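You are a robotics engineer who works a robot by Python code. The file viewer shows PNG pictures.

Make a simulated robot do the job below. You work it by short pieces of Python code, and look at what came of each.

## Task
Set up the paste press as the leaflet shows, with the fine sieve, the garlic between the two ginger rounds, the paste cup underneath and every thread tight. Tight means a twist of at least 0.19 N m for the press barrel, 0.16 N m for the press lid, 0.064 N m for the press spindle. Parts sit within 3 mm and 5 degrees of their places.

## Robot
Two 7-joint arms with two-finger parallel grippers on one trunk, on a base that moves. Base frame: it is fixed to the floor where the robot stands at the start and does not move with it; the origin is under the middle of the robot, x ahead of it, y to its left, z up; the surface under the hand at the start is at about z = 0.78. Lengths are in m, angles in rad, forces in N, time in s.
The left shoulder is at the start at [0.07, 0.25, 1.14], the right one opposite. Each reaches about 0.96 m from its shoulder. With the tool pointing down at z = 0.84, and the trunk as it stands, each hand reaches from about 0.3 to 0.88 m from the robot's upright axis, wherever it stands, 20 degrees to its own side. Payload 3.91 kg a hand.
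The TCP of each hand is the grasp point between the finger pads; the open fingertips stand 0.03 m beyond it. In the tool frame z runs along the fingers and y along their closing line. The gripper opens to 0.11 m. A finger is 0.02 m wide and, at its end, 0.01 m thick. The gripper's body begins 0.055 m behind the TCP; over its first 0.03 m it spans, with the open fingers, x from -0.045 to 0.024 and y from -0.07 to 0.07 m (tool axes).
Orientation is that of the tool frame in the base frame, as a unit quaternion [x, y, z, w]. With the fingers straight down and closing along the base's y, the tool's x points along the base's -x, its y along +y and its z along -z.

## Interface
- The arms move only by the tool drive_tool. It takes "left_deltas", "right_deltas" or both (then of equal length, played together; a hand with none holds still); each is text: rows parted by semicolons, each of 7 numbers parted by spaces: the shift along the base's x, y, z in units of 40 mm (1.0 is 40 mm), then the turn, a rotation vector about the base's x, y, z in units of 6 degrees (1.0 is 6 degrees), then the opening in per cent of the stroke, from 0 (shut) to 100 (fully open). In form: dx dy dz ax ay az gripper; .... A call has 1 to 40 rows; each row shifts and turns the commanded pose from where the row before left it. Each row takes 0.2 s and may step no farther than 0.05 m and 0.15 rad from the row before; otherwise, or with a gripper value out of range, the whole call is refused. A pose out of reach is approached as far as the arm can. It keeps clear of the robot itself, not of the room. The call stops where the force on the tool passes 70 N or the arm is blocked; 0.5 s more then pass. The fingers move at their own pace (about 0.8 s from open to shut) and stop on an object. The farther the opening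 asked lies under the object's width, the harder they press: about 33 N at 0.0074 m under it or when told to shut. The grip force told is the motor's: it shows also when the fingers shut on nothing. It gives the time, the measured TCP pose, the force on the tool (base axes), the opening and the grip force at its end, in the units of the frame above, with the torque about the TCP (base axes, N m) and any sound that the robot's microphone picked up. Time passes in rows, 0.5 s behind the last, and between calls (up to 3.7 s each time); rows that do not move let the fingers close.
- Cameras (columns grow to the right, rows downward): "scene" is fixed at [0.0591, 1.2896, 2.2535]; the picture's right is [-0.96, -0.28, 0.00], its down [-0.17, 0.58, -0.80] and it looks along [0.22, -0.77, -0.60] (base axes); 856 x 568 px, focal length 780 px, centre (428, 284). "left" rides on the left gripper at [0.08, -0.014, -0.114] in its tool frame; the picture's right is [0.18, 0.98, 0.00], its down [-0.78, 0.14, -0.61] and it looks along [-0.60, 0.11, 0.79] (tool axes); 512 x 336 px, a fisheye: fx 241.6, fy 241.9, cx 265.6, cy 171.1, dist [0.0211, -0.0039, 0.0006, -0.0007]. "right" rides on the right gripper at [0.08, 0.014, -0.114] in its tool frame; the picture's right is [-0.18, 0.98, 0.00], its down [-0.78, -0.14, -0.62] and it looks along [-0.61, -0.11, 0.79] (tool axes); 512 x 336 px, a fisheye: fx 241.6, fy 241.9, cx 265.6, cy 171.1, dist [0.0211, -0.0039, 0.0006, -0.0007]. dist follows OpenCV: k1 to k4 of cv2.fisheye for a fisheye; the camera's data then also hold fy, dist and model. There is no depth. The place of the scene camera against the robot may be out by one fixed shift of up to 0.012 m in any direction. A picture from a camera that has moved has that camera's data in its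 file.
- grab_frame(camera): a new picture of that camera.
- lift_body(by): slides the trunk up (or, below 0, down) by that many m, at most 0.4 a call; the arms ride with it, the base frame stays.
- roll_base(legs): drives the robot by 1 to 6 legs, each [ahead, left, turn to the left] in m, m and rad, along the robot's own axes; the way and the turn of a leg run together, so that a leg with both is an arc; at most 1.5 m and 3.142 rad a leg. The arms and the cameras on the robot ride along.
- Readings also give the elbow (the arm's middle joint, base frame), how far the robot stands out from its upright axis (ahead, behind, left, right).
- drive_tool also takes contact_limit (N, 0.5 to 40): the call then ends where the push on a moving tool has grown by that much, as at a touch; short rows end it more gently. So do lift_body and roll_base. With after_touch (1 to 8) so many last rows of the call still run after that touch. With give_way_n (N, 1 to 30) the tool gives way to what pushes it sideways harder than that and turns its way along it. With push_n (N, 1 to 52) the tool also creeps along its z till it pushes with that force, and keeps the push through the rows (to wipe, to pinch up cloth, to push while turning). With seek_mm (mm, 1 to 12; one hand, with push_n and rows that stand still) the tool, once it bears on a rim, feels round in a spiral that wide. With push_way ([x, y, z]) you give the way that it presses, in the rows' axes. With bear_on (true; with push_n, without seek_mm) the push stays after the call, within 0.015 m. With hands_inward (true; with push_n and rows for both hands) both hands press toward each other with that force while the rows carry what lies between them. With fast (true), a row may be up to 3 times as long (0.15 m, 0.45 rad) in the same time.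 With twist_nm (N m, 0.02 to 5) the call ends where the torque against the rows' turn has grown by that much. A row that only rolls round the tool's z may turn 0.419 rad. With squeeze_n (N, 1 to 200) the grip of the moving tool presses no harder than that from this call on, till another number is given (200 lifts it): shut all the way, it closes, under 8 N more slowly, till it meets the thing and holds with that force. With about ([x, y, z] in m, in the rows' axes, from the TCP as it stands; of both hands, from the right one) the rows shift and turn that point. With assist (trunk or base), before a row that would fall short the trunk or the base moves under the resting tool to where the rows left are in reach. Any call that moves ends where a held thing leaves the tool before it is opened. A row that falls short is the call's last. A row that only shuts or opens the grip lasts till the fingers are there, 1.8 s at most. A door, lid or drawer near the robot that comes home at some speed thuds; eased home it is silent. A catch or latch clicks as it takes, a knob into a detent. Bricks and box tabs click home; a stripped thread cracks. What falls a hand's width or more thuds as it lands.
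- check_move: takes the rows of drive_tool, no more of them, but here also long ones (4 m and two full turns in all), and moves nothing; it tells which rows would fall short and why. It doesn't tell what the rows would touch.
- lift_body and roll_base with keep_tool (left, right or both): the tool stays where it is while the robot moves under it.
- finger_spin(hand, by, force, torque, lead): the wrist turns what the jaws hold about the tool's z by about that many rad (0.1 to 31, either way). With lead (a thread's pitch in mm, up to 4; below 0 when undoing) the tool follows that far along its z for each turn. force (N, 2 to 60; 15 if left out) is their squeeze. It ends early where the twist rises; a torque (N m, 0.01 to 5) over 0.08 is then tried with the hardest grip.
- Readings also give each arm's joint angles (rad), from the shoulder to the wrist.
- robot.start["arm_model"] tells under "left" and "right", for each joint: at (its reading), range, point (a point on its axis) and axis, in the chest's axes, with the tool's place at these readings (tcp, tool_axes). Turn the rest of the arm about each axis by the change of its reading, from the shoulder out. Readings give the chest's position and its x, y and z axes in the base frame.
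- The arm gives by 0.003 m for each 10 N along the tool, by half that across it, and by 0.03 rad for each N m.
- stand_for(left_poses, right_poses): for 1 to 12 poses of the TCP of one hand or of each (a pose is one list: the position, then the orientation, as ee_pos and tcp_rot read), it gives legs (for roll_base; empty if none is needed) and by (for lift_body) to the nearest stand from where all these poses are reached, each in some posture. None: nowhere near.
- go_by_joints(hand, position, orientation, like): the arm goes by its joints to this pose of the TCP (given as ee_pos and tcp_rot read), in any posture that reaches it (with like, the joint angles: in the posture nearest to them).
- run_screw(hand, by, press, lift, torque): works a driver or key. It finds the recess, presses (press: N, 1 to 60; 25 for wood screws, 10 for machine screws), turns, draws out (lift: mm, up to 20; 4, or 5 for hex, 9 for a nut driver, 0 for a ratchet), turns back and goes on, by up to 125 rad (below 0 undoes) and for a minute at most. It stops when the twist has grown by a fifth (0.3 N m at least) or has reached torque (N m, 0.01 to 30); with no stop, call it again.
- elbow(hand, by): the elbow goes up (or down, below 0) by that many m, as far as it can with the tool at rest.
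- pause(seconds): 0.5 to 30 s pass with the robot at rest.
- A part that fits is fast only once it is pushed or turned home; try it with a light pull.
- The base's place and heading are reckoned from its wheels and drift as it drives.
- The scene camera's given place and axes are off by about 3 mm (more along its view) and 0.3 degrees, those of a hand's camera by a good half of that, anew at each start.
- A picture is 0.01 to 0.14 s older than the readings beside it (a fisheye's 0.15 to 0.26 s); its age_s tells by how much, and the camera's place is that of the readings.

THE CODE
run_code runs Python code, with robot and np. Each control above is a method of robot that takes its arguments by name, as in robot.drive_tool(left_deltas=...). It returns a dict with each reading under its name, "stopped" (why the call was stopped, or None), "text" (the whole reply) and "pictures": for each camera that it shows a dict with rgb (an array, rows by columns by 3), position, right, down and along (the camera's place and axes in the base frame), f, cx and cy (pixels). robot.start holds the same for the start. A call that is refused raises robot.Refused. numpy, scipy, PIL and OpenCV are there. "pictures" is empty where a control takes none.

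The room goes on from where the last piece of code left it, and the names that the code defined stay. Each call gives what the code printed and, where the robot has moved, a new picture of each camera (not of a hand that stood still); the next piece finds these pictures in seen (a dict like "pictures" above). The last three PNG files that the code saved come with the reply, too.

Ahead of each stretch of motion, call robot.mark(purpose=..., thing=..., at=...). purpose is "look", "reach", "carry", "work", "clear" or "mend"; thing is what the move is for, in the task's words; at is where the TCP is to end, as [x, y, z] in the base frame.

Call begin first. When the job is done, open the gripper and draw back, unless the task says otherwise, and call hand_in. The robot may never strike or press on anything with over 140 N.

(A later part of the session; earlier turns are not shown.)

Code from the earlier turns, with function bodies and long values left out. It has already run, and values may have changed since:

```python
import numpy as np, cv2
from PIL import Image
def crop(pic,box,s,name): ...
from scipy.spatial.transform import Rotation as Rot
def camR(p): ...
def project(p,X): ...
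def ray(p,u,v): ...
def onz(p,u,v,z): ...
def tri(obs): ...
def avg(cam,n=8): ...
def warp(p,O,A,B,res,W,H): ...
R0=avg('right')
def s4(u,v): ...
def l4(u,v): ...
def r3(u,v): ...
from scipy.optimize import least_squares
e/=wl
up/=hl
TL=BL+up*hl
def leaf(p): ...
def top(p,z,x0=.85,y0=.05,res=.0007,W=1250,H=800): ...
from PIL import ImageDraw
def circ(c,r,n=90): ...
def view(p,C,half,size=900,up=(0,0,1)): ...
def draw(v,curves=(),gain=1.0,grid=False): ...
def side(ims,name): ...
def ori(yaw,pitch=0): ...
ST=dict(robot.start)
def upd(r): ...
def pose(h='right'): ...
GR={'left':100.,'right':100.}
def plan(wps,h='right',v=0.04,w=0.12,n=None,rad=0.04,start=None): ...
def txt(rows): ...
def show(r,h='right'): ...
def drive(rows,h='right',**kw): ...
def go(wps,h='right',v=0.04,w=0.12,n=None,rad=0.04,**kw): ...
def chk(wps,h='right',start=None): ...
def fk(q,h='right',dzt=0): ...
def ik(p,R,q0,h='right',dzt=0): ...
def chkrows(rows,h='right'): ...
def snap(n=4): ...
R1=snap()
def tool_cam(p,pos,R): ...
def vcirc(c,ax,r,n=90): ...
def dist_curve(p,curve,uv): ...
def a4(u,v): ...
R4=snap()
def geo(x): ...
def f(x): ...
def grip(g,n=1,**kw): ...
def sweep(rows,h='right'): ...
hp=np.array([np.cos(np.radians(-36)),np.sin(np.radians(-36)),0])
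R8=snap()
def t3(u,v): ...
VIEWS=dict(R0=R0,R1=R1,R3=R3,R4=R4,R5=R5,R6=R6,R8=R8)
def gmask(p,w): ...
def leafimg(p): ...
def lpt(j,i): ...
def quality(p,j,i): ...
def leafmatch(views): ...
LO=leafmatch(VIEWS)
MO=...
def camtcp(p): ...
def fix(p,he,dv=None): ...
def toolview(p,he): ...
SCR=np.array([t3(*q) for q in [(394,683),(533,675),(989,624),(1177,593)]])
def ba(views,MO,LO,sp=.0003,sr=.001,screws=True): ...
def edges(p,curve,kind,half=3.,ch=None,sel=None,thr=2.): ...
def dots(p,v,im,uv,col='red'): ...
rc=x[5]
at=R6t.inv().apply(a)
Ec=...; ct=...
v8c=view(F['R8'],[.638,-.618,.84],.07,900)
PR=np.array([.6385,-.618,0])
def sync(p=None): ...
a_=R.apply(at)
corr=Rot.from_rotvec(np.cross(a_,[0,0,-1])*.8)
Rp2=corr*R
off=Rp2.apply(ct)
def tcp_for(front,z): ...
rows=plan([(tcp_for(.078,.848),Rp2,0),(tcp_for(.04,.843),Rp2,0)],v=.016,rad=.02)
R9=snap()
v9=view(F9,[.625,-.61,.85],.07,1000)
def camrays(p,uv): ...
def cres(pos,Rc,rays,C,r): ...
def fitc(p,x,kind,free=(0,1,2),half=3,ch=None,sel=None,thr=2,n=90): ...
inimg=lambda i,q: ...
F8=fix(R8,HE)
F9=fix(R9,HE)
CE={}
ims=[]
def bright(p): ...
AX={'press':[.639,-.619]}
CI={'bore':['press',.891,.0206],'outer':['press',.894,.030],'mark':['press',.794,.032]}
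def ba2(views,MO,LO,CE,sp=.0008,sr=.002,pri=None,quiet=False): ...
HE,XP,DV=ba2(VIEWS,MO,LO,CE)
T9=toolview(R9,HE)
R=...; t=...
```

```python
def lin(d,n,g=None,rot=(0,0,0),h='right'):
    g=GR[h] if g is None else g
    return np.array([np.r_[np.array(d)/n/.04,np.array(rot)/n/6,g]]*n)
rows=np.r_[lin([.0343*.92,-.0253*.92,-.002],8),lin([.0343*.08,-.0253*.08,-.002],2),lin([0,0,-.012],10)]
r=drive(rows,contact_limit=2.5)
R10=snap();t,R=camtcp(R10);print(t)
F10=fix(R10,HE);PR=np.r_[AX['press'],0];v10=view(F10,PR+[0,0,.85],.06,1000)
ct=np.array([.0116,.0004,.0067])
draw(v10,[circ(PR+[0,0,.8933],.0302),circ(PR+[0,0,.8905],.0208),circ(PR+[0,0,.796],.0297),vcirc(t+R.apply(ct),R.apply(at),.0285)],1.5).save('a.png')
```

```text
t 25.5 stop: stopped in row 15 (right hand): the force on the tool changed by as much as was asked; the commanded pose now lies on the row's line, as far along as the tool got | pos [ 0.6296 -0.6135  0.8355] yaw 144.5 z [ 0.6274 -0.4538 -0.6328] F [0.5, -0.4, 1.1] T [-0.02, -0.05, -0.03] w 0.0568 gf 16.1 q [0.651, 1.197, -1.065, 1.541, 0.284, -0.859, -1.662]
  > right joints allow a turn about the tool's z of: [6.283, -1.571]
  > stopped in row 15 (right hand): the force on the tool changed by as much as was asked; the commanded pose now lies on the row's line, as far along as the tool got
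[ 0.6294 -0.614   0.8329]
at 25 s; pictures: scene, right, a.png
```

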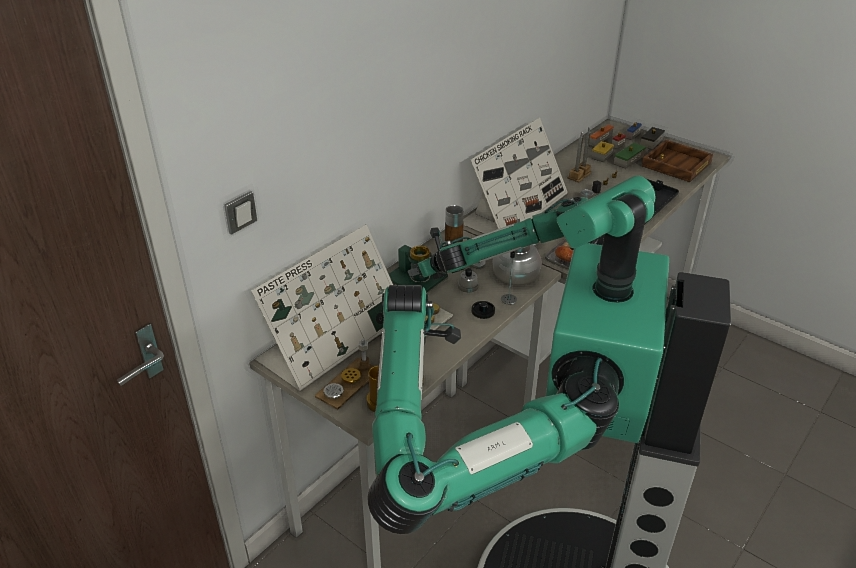

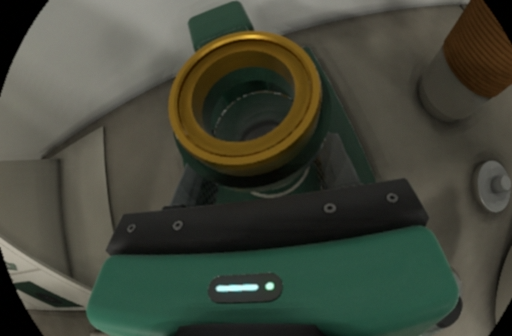

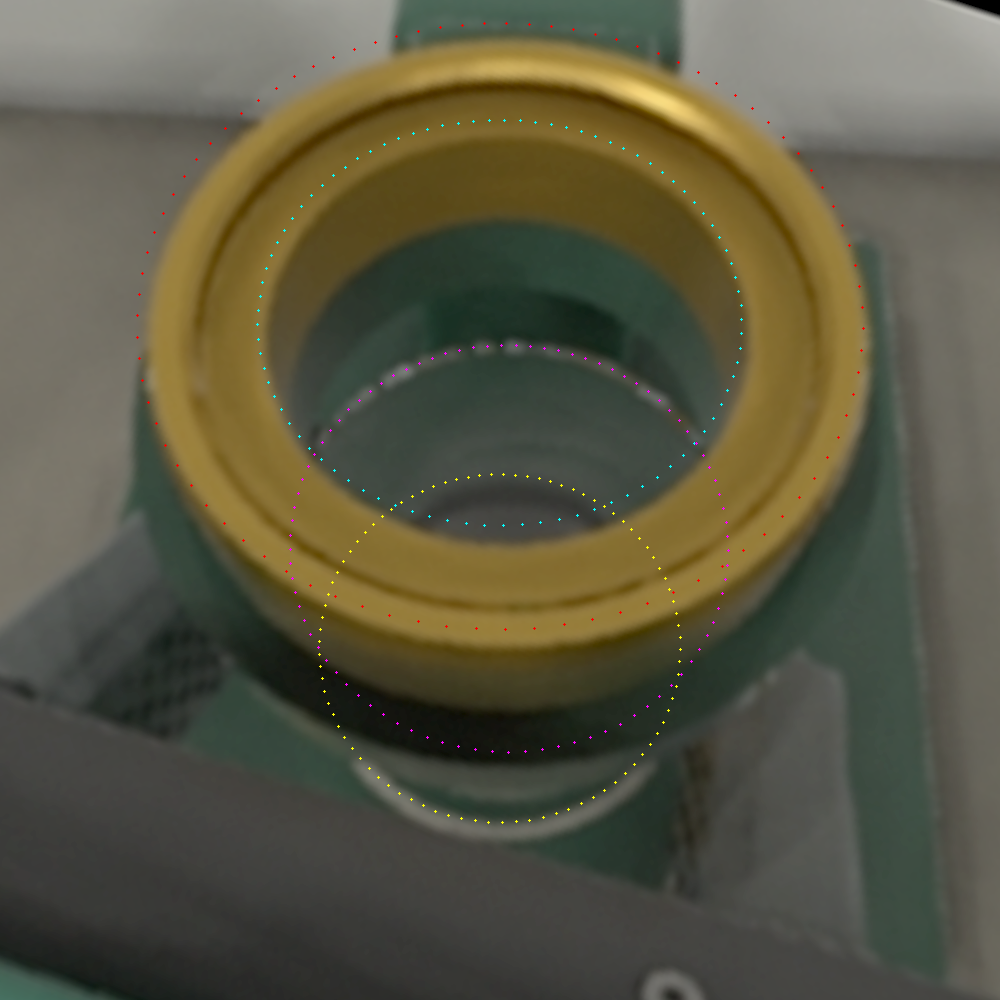

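```python
VIEWS['R10']=R10
xb,Eb=fitc(F10,[.638,-.620,.889,.0208],1,(0,1,2),5,ch=(1,0,-1),sel=inimg);print(xb,len(Eb))
xo,Eo=fitc(F10,[xb[0],xb[1],xb[2]+.0028,.0302],-1,(0,1,2),3,ch=(1,0,-1),sel=inimg);print(xo,len(Eo))
CE[('R10','bore')]=Eb;CE[('R10','outer')]=Eo
xm,Em=fitc(F10,[xb[0],xb[1],xb[2]-.0944,.0297],'ridge',(0,1),2,ch=(1,0,0),sel=lambda i,q:186<q[1]<200 and 250<q[0]<305,thr=8,n=150);print(xm,len(Em))
CE[('R10','mark')]=Em
print('cup',t+R.apply(ct),R.apply(at))
im=draw(v10,[],1.5);dots(F10,v10,im,Eb);dots(F10,v10,im,Eo,'cyan');dots(F10,v10,im,Em,'yellow');im.save('a.png')
# recess radius
xr,Er=fitc(F10,[xb[0],xb[1],xb[2]+.001,.026],'ridge',(0,1,3),2,ch=(-1,0,0),sel=inimg,thr=3);print('recess',xr,len(Er))
# cup bottom from R9 outline
bt=np.array([t3(*q) for q in [(745,549),(775,563),(810,569),(850,560),(885,537),(905,510)]])
for L_ in(.042,.044,.046):
    o=least_squares(lambda y:dist_curve(T9,vcirc(ct+at*L_,at,y[0]),bt),[.026]);print(L_,o.x,np.round(o.fun,1))
```

```text
[ 0.6373 -0.6203  0.8897  0.0208] 90
[ 0.6377 -0.6205  0.8921  0.0302] 86
[ 0.6375 -0.6203  0.7953  0.0297] 28
cup [ 0.6394 -0.6216  0.8377] [ 0.0101 -0.0067 -0.9999]
recess [ 0.6373 -0.6203  0.8907  0.0264] 74
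0.042 [0.0277] [ 0.4  0.4 -0.2 -0.2 -0.3 -0.1]
0.044 [0.0275] [ 0.1  0.4 -0.1 -0.1 -0.2 -0.2]
0.046 [0.0273] [-0.1  0.3 -0.   0.1 -0.1 -0.2]
at 25 s; pictures: a.png
```

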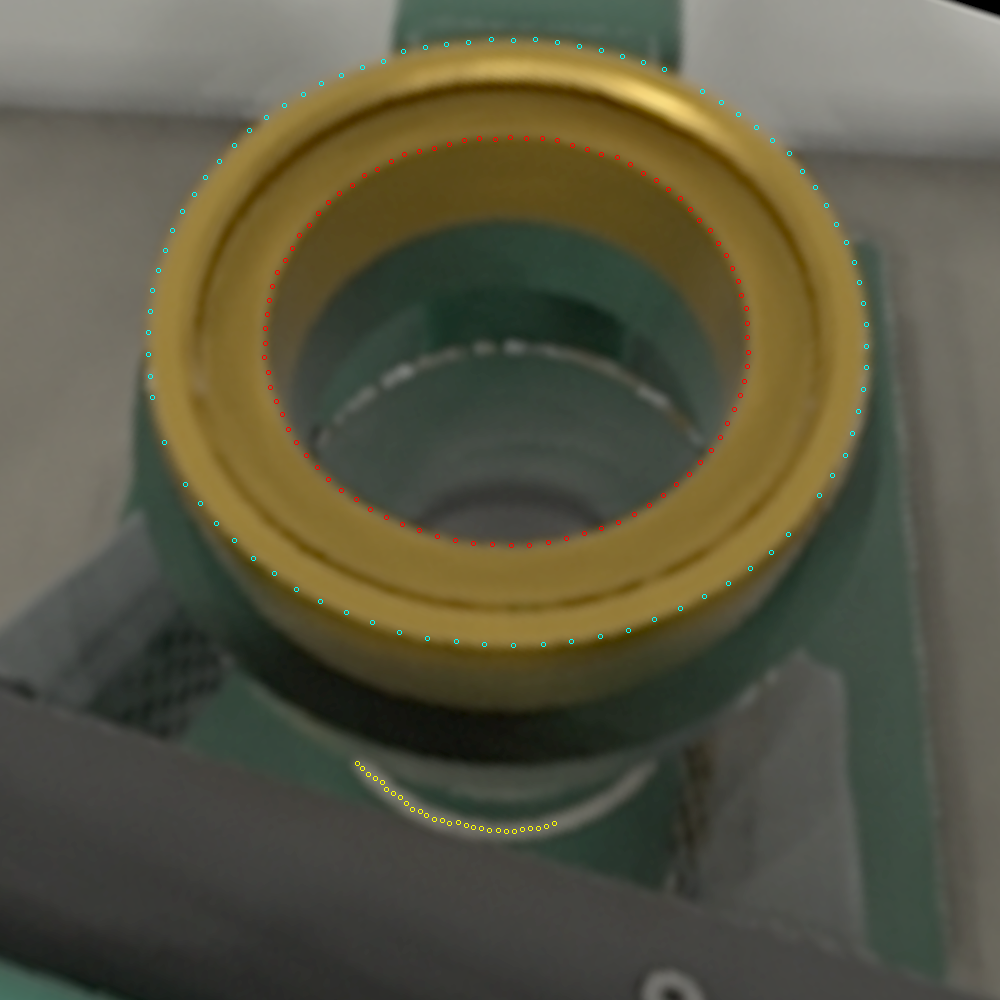

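```python
d=np.array([-.0020,.0013,0])
r=drive(np.r_[lin(d*.5+[0,0,.0004],1),lin(d*.5-[0,0,.0004],1),lin([0,0,0],1)])
R11=snap();t,R=camtcp(R11);F11=fix(R11,HE)
xb,Eb=fitc(F11,[.6375,-.620,.890,.0208],1,(0,1,2),5,ch=(1,0,-1),sel=inimg);print(xb,len(Eb),'cup',t+R.apply(ct))
v11=view(F11,PR+[0,0,.85],.06,1000)
draw(v11,[circ([xb[0],xb[1],xb[2]-.0944],.0275),vcirc(t+R.apply(ct),R.apply(at),.0285)],1.5).save('a.png')
```

```text
t 26.1 stop: None | pos [ 0.6269 -0.6136  0.8354] yaw 144.5 z [ 0.6289 -0.4545 -0.6308] F [1.3, -0.5, 0.7] T [-0.02, -0.06, 0.0] w 0.0568 gf 15.9 q [0.646, 1.201, -1.065, 1.552, 0.279, -0.864, -1.655]
  > right joints allow a turn about the tool's z of: [6.283, -1.571]
[ 0.6362 -0.6198  0.8915  0.0208] 89 cup [ 0.6365 -0.6196  0.8396]
at 26 s; pictures: scene, a.png
```

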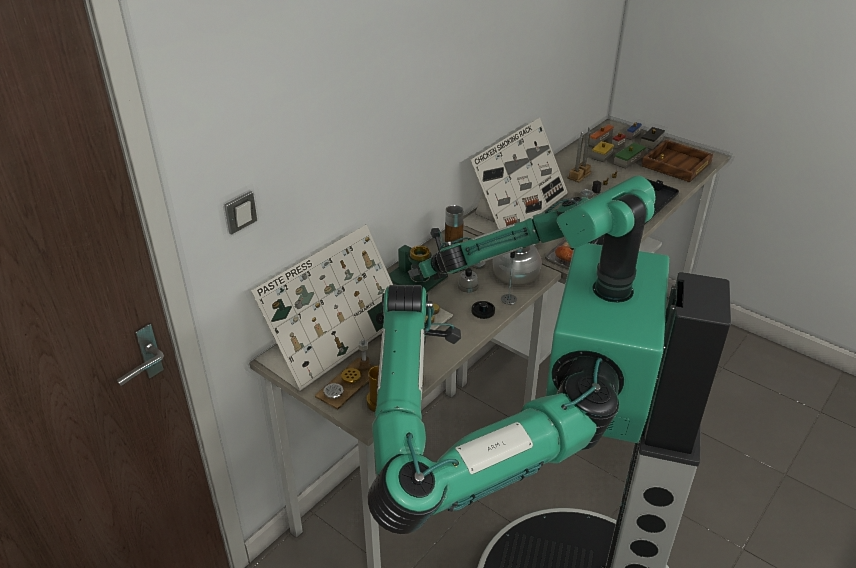

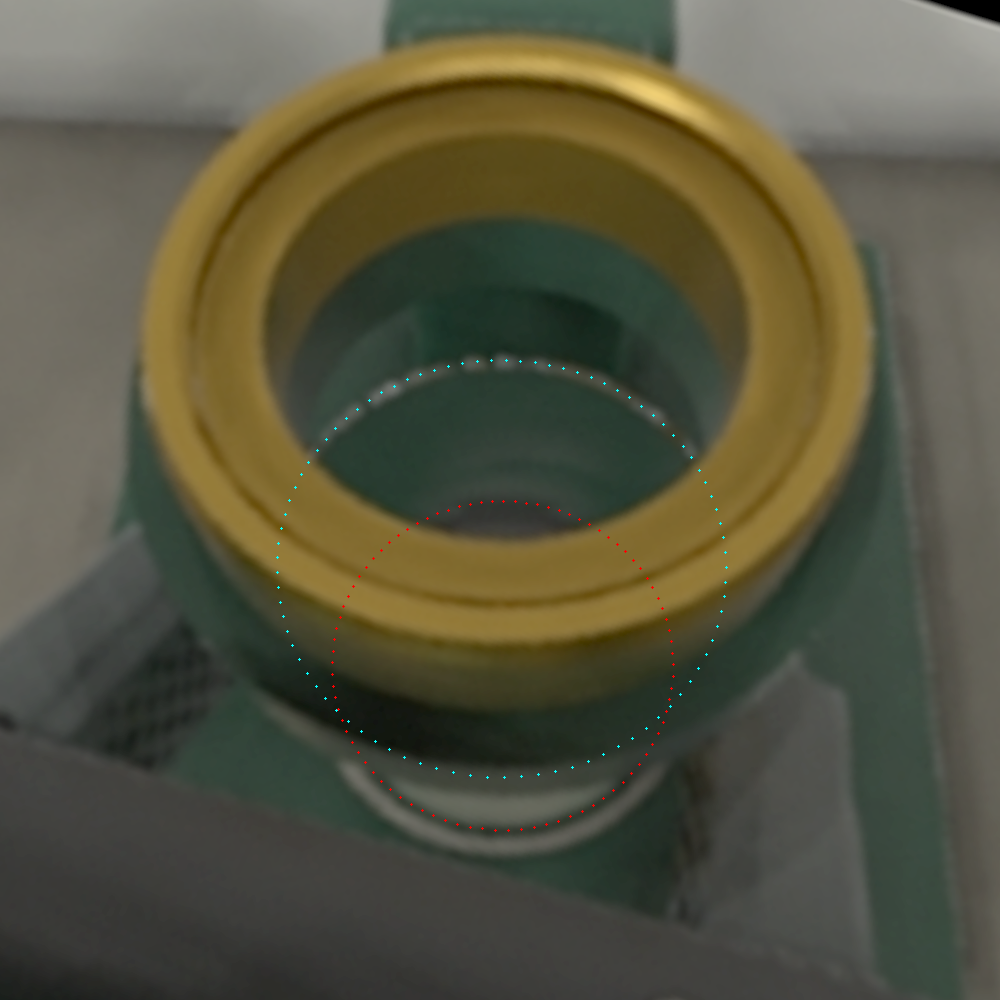

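```python
VIEWS['R11']=R11;CE[('R11','bore')]=Eb
p,R=pose();zt=R.as_matrix()[:,2];back=p-.085*zt-.015*hp
robot.mark(purpose='clear',thing='paste cup',at=[float(x) for x in back])
rows=np.r_[lin([0,0,0],1,80),plan([(back,None,80)],v=.025,start=(p,R,80))]
r=drive(rows)
R12=snap();F12=fix(R12,HE);S12=avg('scene',4)
xb,Eb=fitc(F12,[.6375,-.620,.8905,.0208],1,(0,1,2),5,ch=(1,0,-1),sel=inimg);print(xb,len(Eb))
v12=view(F12,PR+[0,0,.83],.07,1000)
draw(v12,[circ([xb[0],xb[1],xb[2]-.0944],.0275),circ([xb[0],xb[1],xb[2]-.0519],.0285)],1.5).save('a.png')
```

```text
t 28.3 stop: None | pos [ 0.5623 -0.5644  0.8875] yaw 144.4 z [ 0.6257 -0.4492 -0.6378] F [-0.1, 0.6, 0.3] T [0.0, -0.04, -0.03] w 0.0877 gf 0.0 q [0.599, 1.367, -1.049, 1.897, 0.288, -1.037, -1.543]
  > right joints allow a turn about the tool's z of: [6.283, -1.571]
[ 0.6378 -0.6199  0.8898  0.0208] 89
at 28 s; pictures: scene, right, a.png
```

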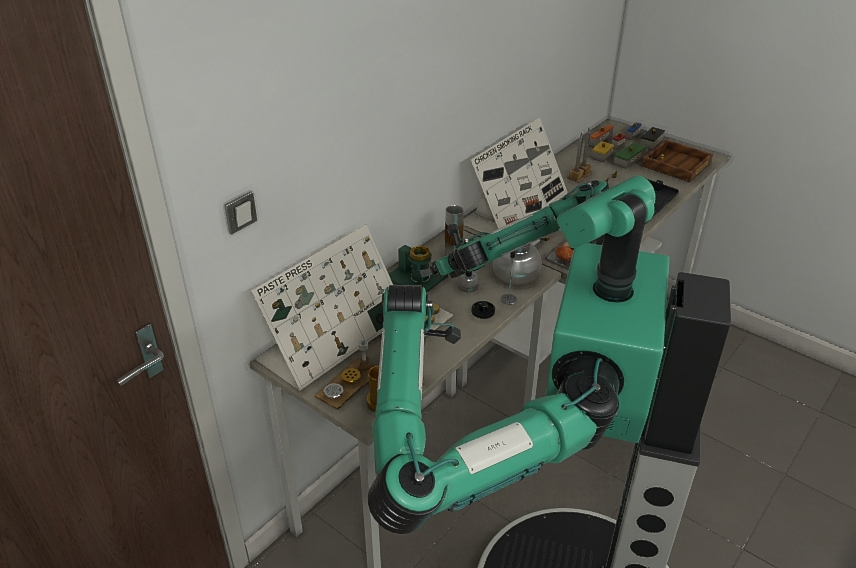

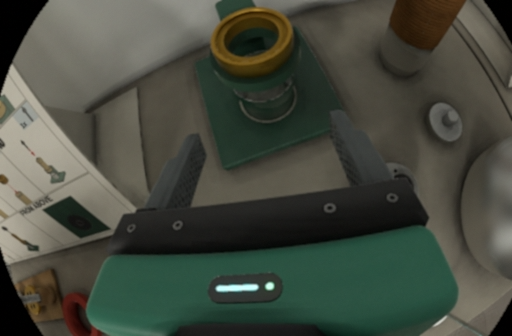

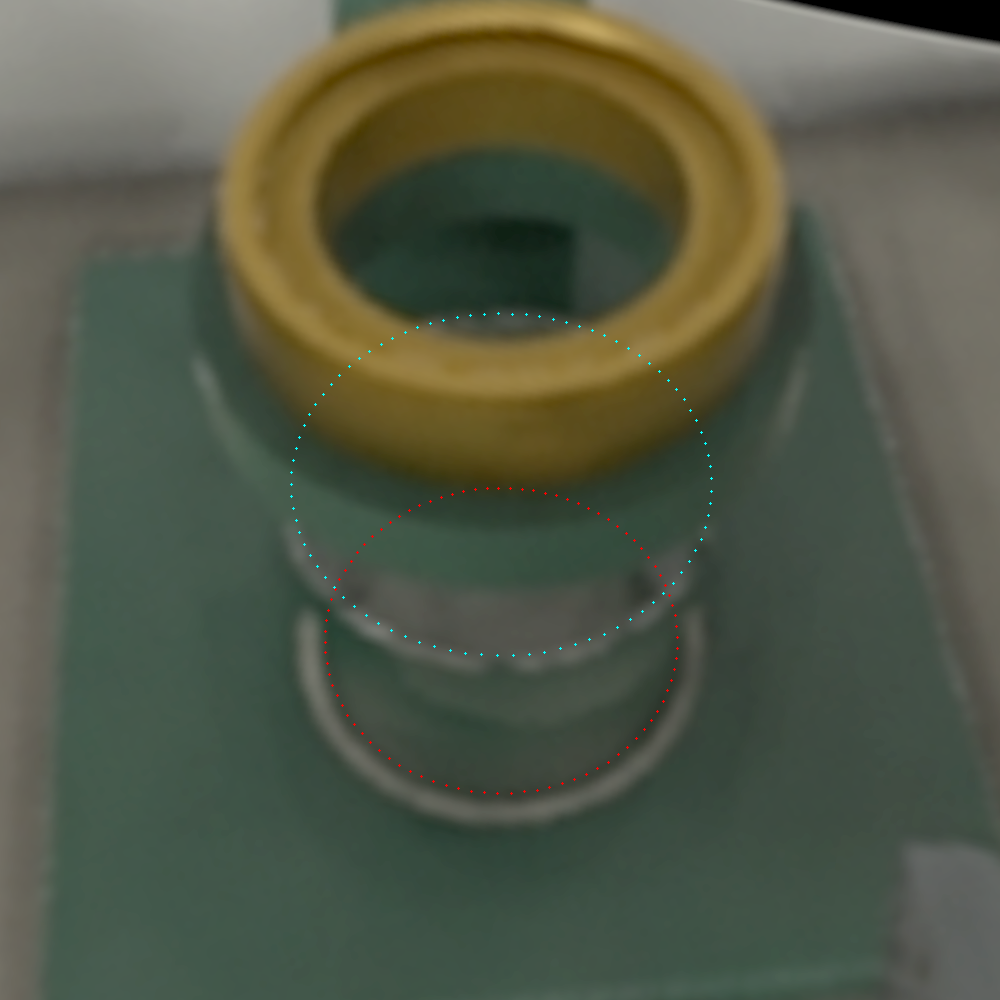

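```python
VIEWS['R12']=R12;CE[('R12','bore')]=Eb
SV=np.array([.710,-.060,.803])
p,R=pose();Rs=ori(20)
rows=plan([([.56,-.48,.975],Rot.from_rotvec((Rs*R.inv()).as_rotvec()*.22)*R,75),([.655,-.13,.985],Rot.from_rotvec((Rs*R.inv()).as_rotvec()*.95)*R,65),(SV+[0,0,.10],Rs,62)],w=.14,rad=.06)
sweep(rows);chkrows(rows)
```

```text
[ 0.562 -0.559  0.893] z [ 0.61 -0.46 -0.64] body 0.894 cam 0.992 tips 0.866 [ 0.524 -0.549  1.028]
[ 0.562 -0.542  0.911] z [ 0.58 -0.48 -0.66] body 0.910 cam 1.009 tips 0.882 [ 0.524 -0.535  1.045]
[ 0.561 -0.519  0.934] z [ 0.52 -0.5  -0.69] body 0.933 cam 1.031 tips 0.902 [ 0.522 -0.517  1.069]
[ 0.562 -0.496  0.954] z [ 0.47 -0.52 -0.71] body 0.952 cam 1.049 tips 0.920 [ 0.522 -0.497  1.088]
[ 0.565 -0.47   0.967] z [ 0.41 -0.52 -0.74] body 0.966 cam 1.061 tips 0.931 [ 0.524 -0.475  1.101]
[ 0.57  -0.444  0.974] z [ 0.36 -0.52 -0.77] body 0.975 cam 1.068 tips 0.937 [ 0.527 -0.452  1.107]
[ 0.577 -0.416  0.977] z [ 0.3  -0.51 -0.8 ] body 0.980 cam 1.069 tips 0.938 [ 0.532 -0.427  1.109]
[ 0.585 -0.388  0.978] z [ 0.25 -0.5  -0.83] body 0.983 cam 1.069 tips 0.938 [ 0.537 -0.401  1.108]
[ 0.593 -0.359  0.978] z [ 0.2  -0.47 -0.86] body 0.988 cam 1.069 tips 0.938 [ 0.542 -0.375  1.108]
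[ 0.6   -0.331  0.979] z [ 0.16 -0.44 -0.89] body 0.992 cam 1.069 tips 0.938 [ 0.546 -0.349  1.107]
[ 0.608 -0.303  0.98 ] z [ 0.11 -0.4  -0.91] body 0.998 cam 1.069 tips 0.939 [ 0.551 -0.322  1.106]
[ 0.616 -0.275  0.981] z [ 0.08 -0.35 -0.93] body 1.003 cam 1.069 tips 0.941 [ 0.555 -0.294  1.105]
[ 0.623 -0.246  0.982] z [ 0.05 -0.3  -0.95] body 1.009 cam 1.070 tips 0.942 [ 0.559 -0.266  1.104]
[ 0.631 -0.218  0.982] z [ 0.02 -0.24 -0.97] body 1.016 cam 1.071 tips 0.944 [ 0.563 -0.238  1.103]
[ 0.639 -0.19   0.983] z [ 0.01 -0.18 -0.98] body 1.022 cam 1.071 tips 0.947 [ 0.568 -0.209  1.102]
[ 0.648 -0.16   0.981] z [-0.   -0.12 -0.99] body 1.026 cam 1.070 tips 0.947 [ 0.574 -0.178  1.099]
[ 0.662 -0.127  0.97 ] z [-0.01 -0.06 -1.  ] body 1.020 cam 1.059 tips 0.938 [ 0.585 -0.144  1.086]
[ 0.679 -0.1    0.95 ] z [-0.   -0.03 -1.  ] body 1.002 cam 1.038 tips 0.918 [ 0.6   -0.115  1.064]
[ 0.696 -0.078  0.924] z [-0.   -0.01 -1.  ] body 0.978 cam 1.013 tips 0.893 [ 0.617 -0.092  1.038]
[ 0.707 -0.064  0.908] z [-0. -0. -1.] body 0.963 cam 0.997 tips 0.878 [ 0.627 -0.079  1.022]
[ 0.71  -0.06   0.903] z [-0.  0. -1.] body 0.958 cam 0.992 tips 0.873 [ 0.63  -0.074  1.017]
every row is in reach
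at 28 s; pictures: scene
```

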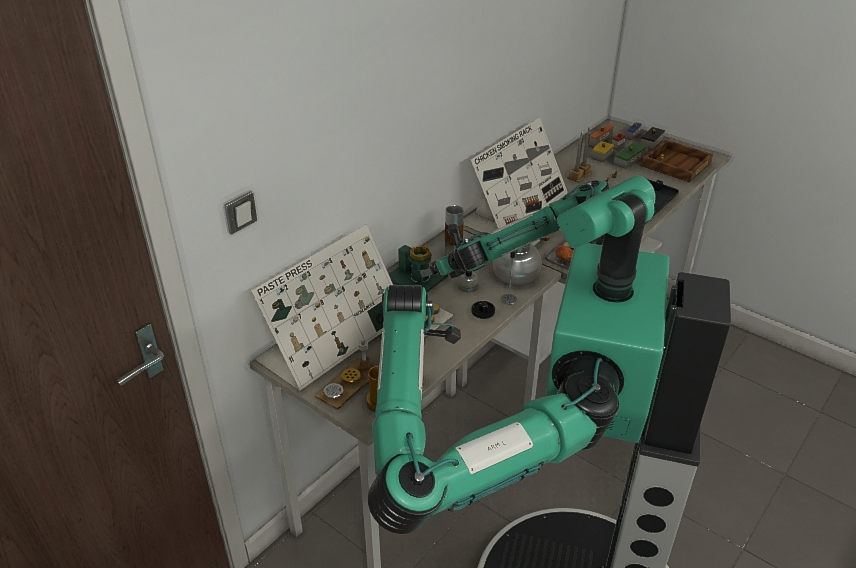

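```python
robot.mark(purpose='reach',thing='fine sieve',at=[.710,-.060,.83])
rows=plan([([.56,-.48,.975],Rot.from_rotvec((Rs*R.inv()).as_rotvec()*.22)*R,75),([.64,-.19,.98],Rot.from_rotvec((Rs*R.inv()).as_rotvec()*.88)*R,66),([.678,-.115,.95],Rs,62)],w=.14,rad=.06)
r=drive(rows)
R13=snap();F13=fix(R13,HE)
crop(R13,(0,0,512,336),3,'a.png')
v13=view(F13,[.70,-.09,.80],.08,1000,up=(1,0,0));draw(v13,[circ(SV,.025)],1.2).save('b.png')
```

```text
t 33.2 stop: None | pos [ 0.6778 -0.1159  0.9516] yaw 19.9 z [-0.0079 -0.0014 -1.    ] F [-0.6, -0.8, 0.0] T [0.0, 0.0, 0.0] w 0.0684 gf 0.0 q [1.25, 0.405, -1.253, 1.361, 1.243, -1.688, 0.543]
  > right joints allow a turn about the tool's z of: [2.618, -3.491]
at 33 s; pictures: scene, right, a.png, b.png
```

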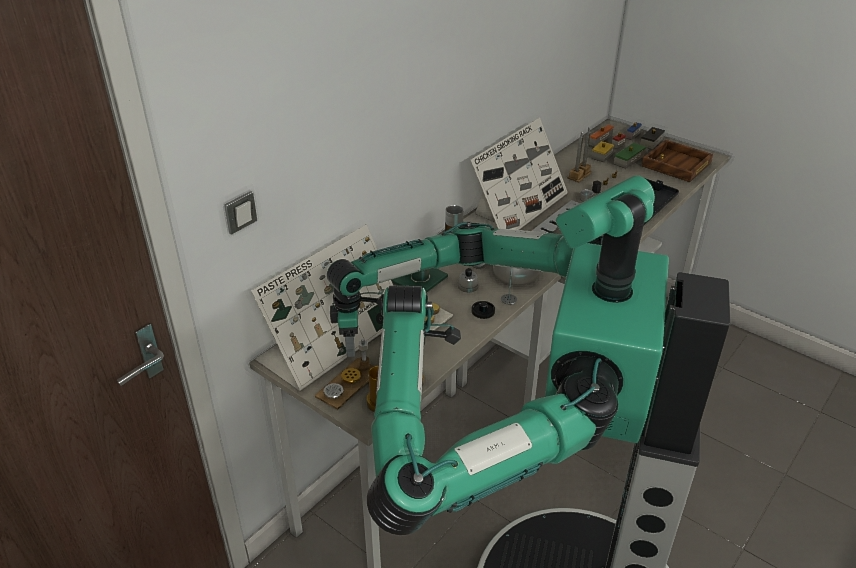

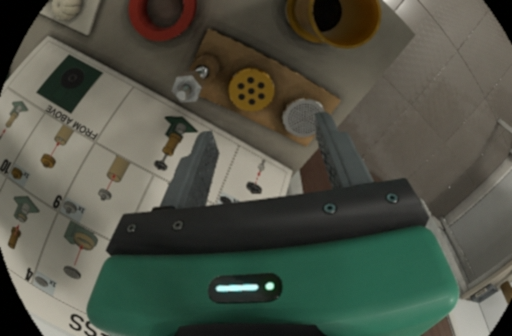

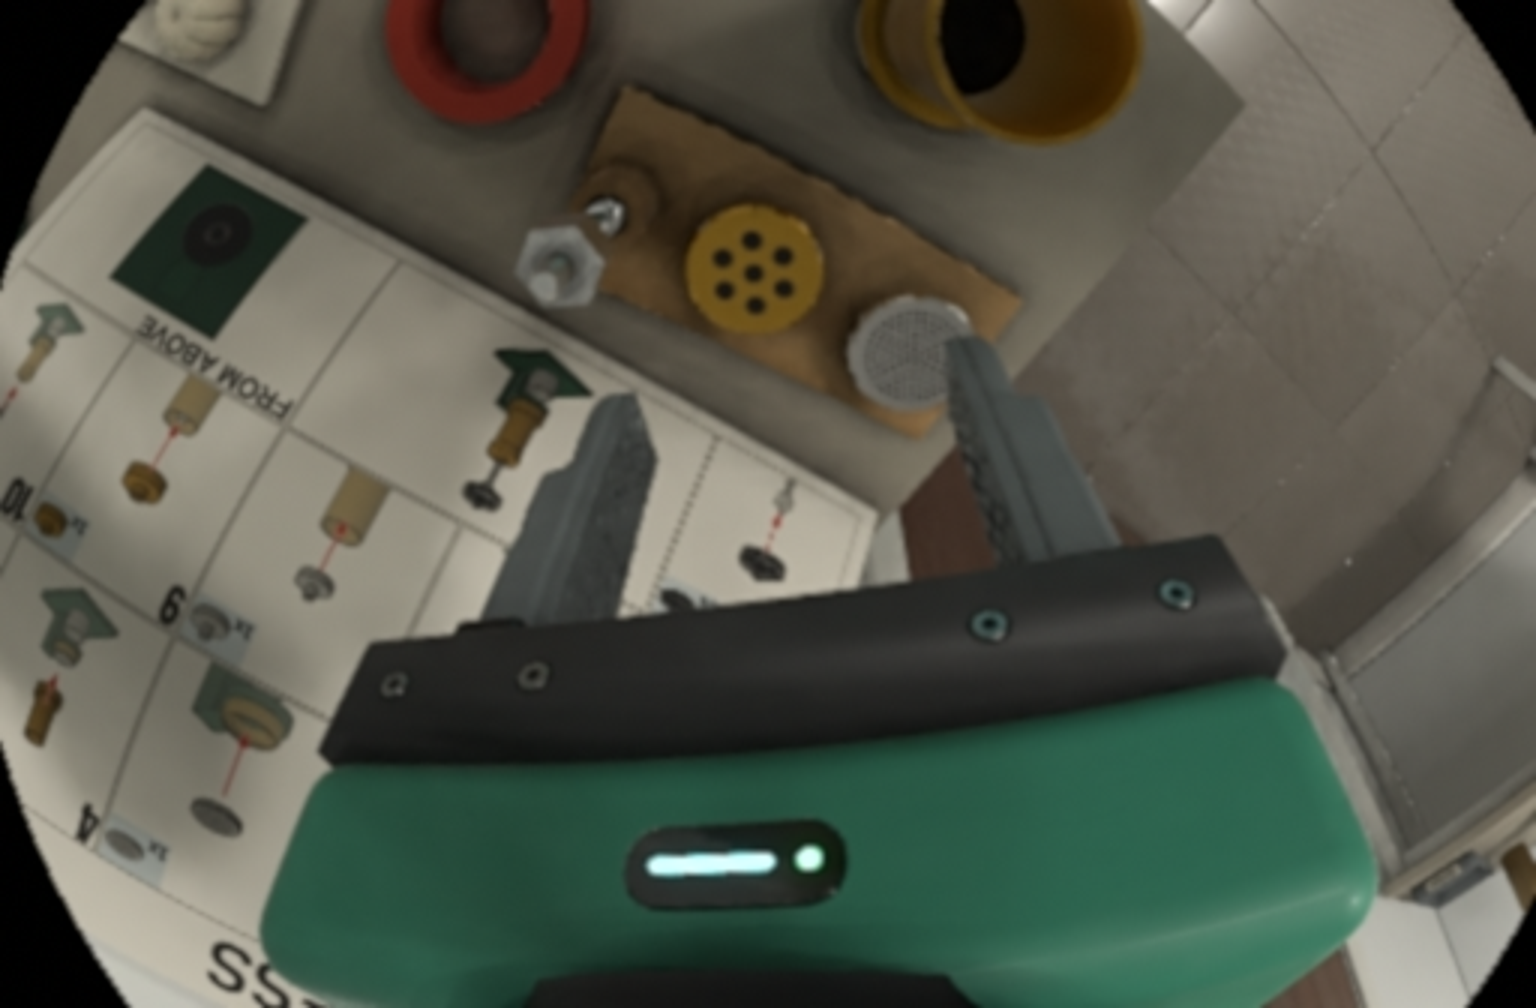

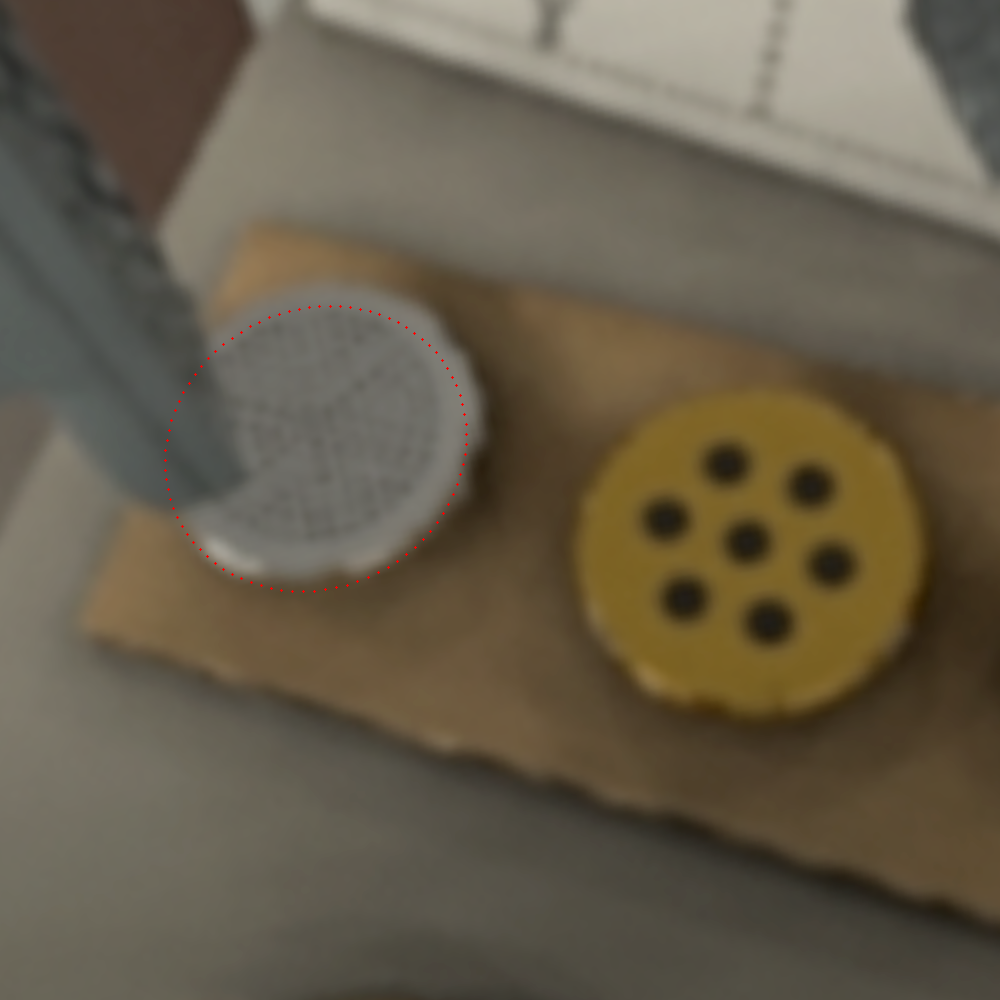

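```python
ims=[];WV={'R5':.1102,'R13':.0684,'R12':.0877,'R1':.110}
VIEWS['R13']=R13
rowsim=[]
for k,w in WV.items():
    T=toolview(VIEWS[k],HE);row=[]
    for sg in(-1,1):
        # rectify on the finger's inner face: right = +x tool, down = +z tool
        a=warp(T,[-.02,sg*w/2,0.0],[1,0,0],[0,0,1],.0001,400,420)
        im=Image.fromarray((255*(a/255.)**(1/1.5)).astype(np.uint8));d=ImageDraw.Draw(im)
        for xx in(-.01,0,.01): d.line([(xx+.02)*1e4,0,(xx+.02)*1e4,420],fill='red')
        d.line([0,300,400,300],fill='red');row.append(im)
    rowsim+=row
o=Image.new('RGB',(1600,840))
for i,im in enumerate(rowsim): o.paste(im,((i%4)*400,(i//4)*420))
o.save('a.png')
```

```text
at 33 s; pictures: a.png
```

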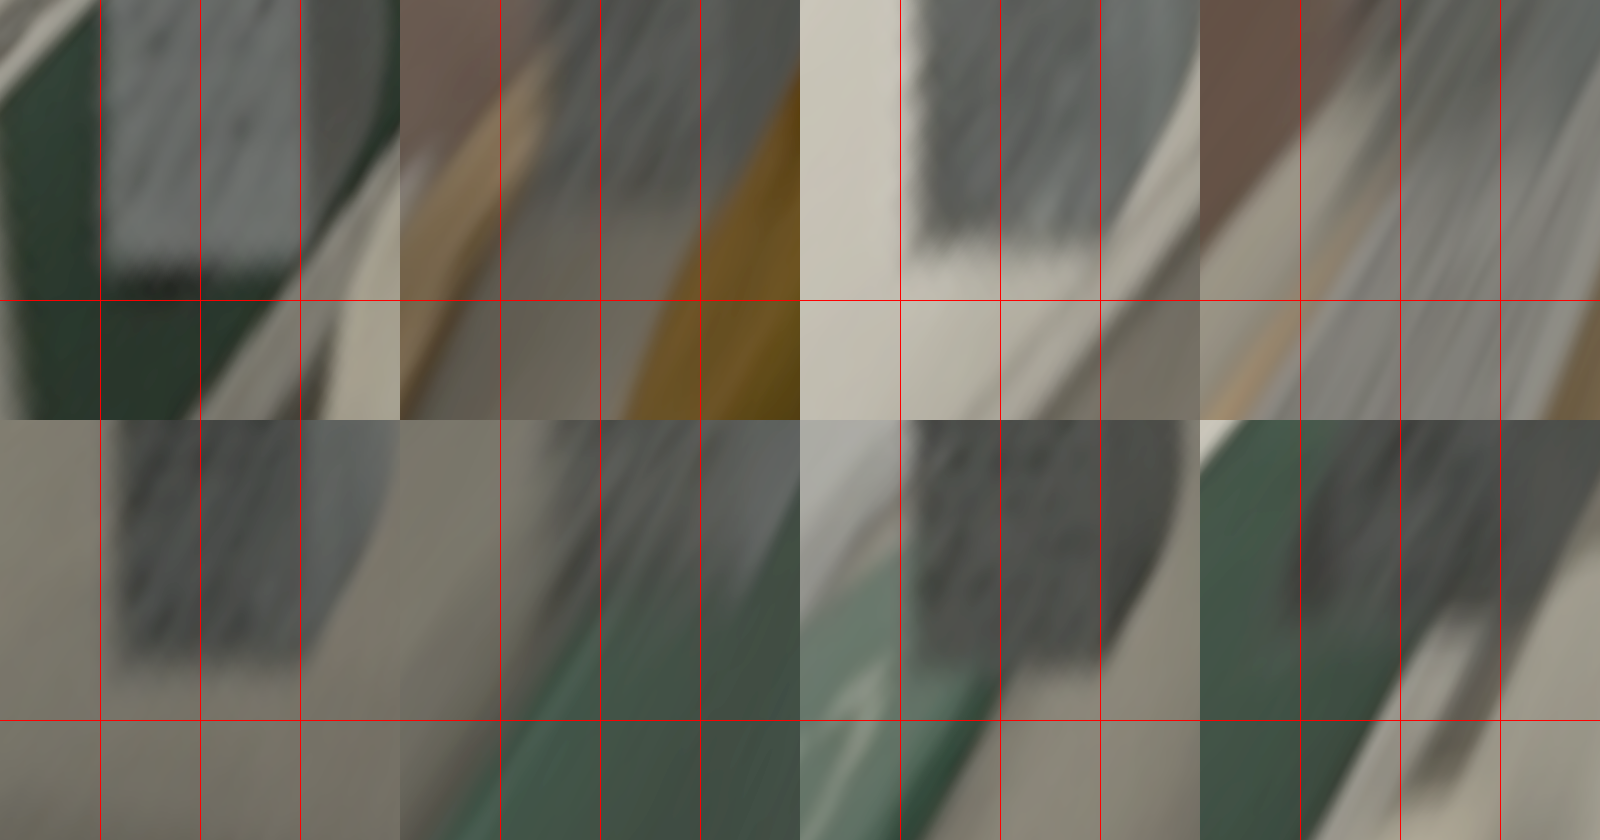

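```python
WV={'R5':.1102,'R1':.110,'R12':.0877,'R3':.0791,'R13':.0684,'R9':.0568}
o=Image.new('RGB',(1800,1000))
for i,(k,w) in enumerate(WV.items()):
    T=toolview(VIEWS[k],HE)
    for j,sg in enumerate((-1,1)):
        a=warp(T,[.01,sg*(w/2-.005),-.015],[0,sg,0],[0,0,1],.0001,300,500)
        im=Image.fromarray((255*(a/255.)**(1/1.6)).astype(np.uint8));d=ImageDraw.Draw(im)
        for yy in(50,150,250): d.line([yy,0,yy,500],fill='red')
        d.line([0,450,300,450],fill='red');d.line([0,400,300,400],fill='red');o.paste(im,(i*300,j*500))
o.save('a.png')
```

```text
at 33 s; pictures: a.png
```

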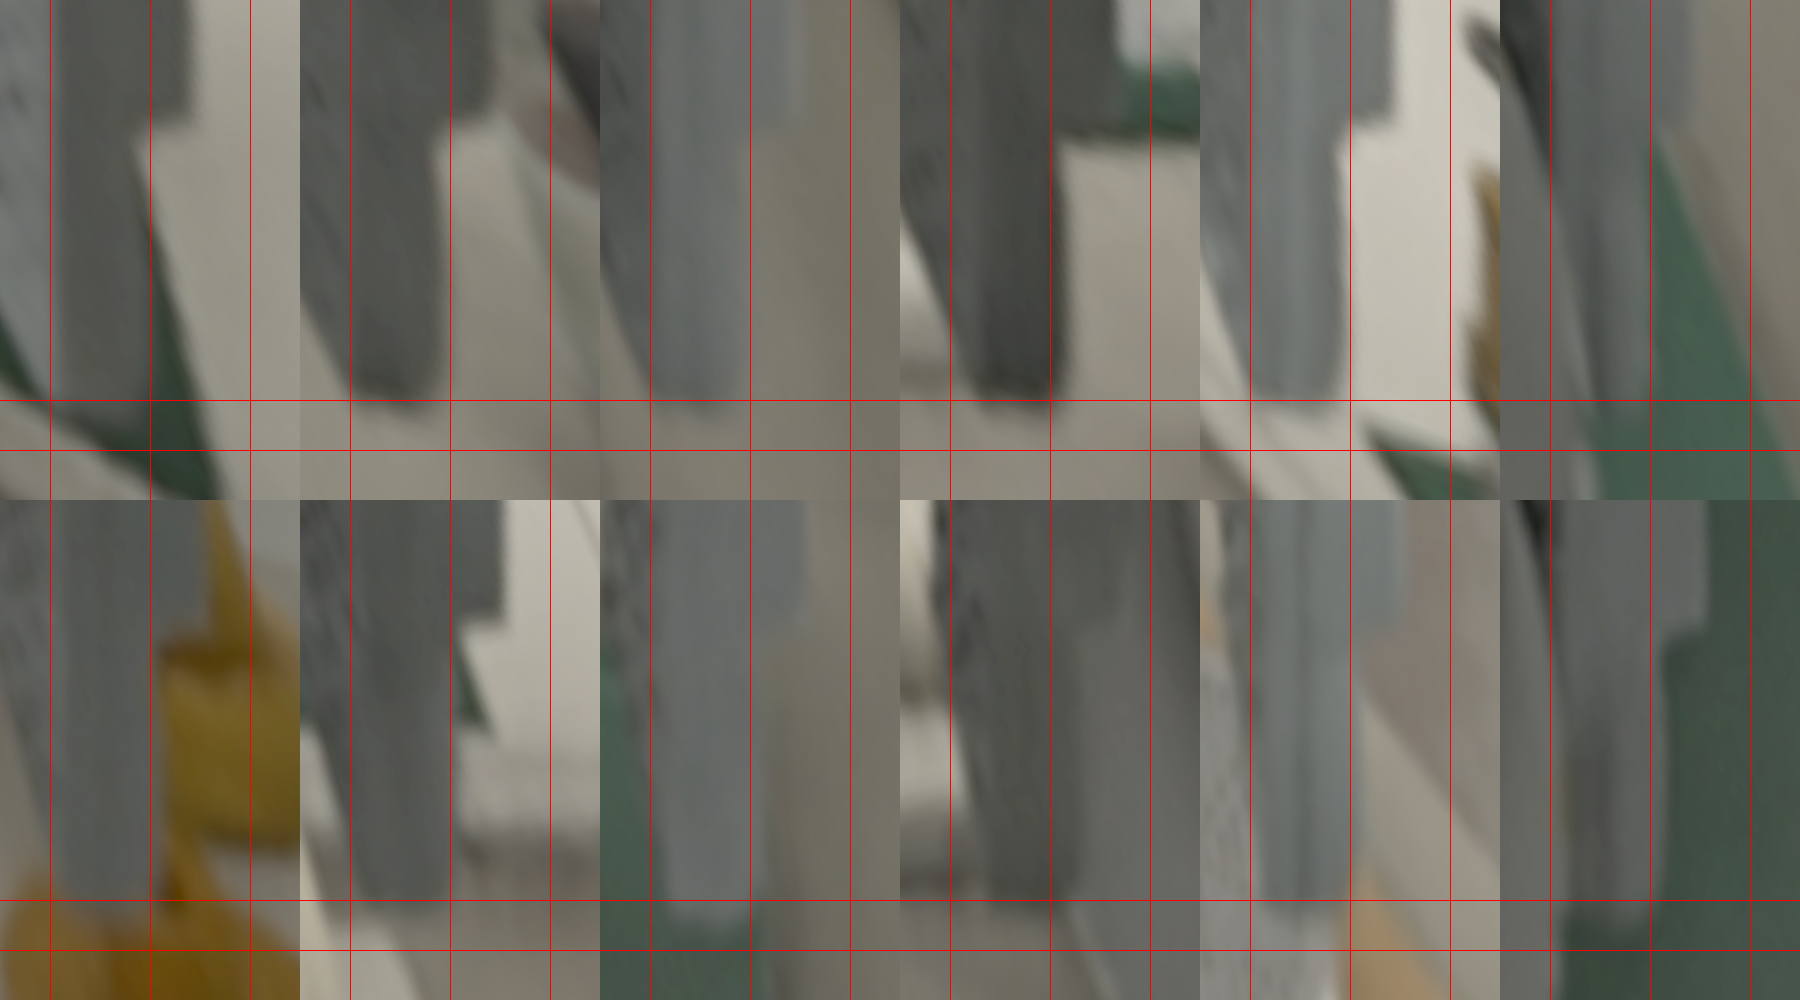

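```python
TIP=.026;Y0=.0006
def hole(v,u,w_,R=22):
    g=v['rgb'].astype(float)[...,0];c=np.array([u,w_],float)
    for i in range(5):
        yy,xx=np.mgrid[:g.shape[0],:g.shape[1]];m=np.hypot(xx-c[0],yy-c[1])<R;w=np.clip(g[m].max()*.85-g,0,None)*m;c=np.array([(w*xx).sum(),(w*yy).sum()])/w.sum()
    return c
h13=hole(v13,748,542,34)
vq=view(fix(R1,HE),[.683,-.127,.805],.035,700);vq4=view(fix(R4,HE),[.683,-.127,.805],.035,700)
side([draw(vq,[],1.2),draw(vq4,[],1.2)],'a.png')
for z in(.800,.805,.81): print(z,onz(v13,*h13,z),onz(v13,325,430,z))
SV=onz(v13,325,430,.805)
p,R=pose();hov=np.r_[SV[:2],.805+TIP+.022]
r=go([(hov+[-.004,-.006,.035],Rs,62),(hov,Rs,62)],v=.025)
R14=snap();F14=fix(R14,HE);print(hov,camtcp(R14)[0])
v14=view(F14,[.70,-.09,.80],.08,1000,up=(1,0,0));draw(v14,[circ(SV,.025)],1.2).save('b.png')
```

```text
0.8 [ 0.691  -0.1288  0.8   ] [ 0.7138 -0.0609  0.8   ]
0.805 [ 0.6893 -0.1288  0.805 ] [ 0.7116 -0.0621  0.805 ]
0.81 [ 0.6876 -0.1287  0.81  ] [ 0.7095 -0.0634  0.81  ]
t 35.0 stop: None | pos [ 0.7114 -0.0616  0.8531] yaw 19.9 z [ 0.0003 -0.002  -1.    ] F [-0.6, 0.2, 0.2] T [-0.01, -0.02, -0.05] w 0.0684 gf 0.0 q [1.183, 0.209, -1.326, 1.047, 1.162, -1.511, 0.454]
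  > right joints allow a turn about the tool's z of: [2.618, -3.491]
[ 0.7116 -0.0621  0.853 ] [ 0.711  -0.0601  0.8526]
at 35 s; pictures: scene, right, a.png, b.png
```

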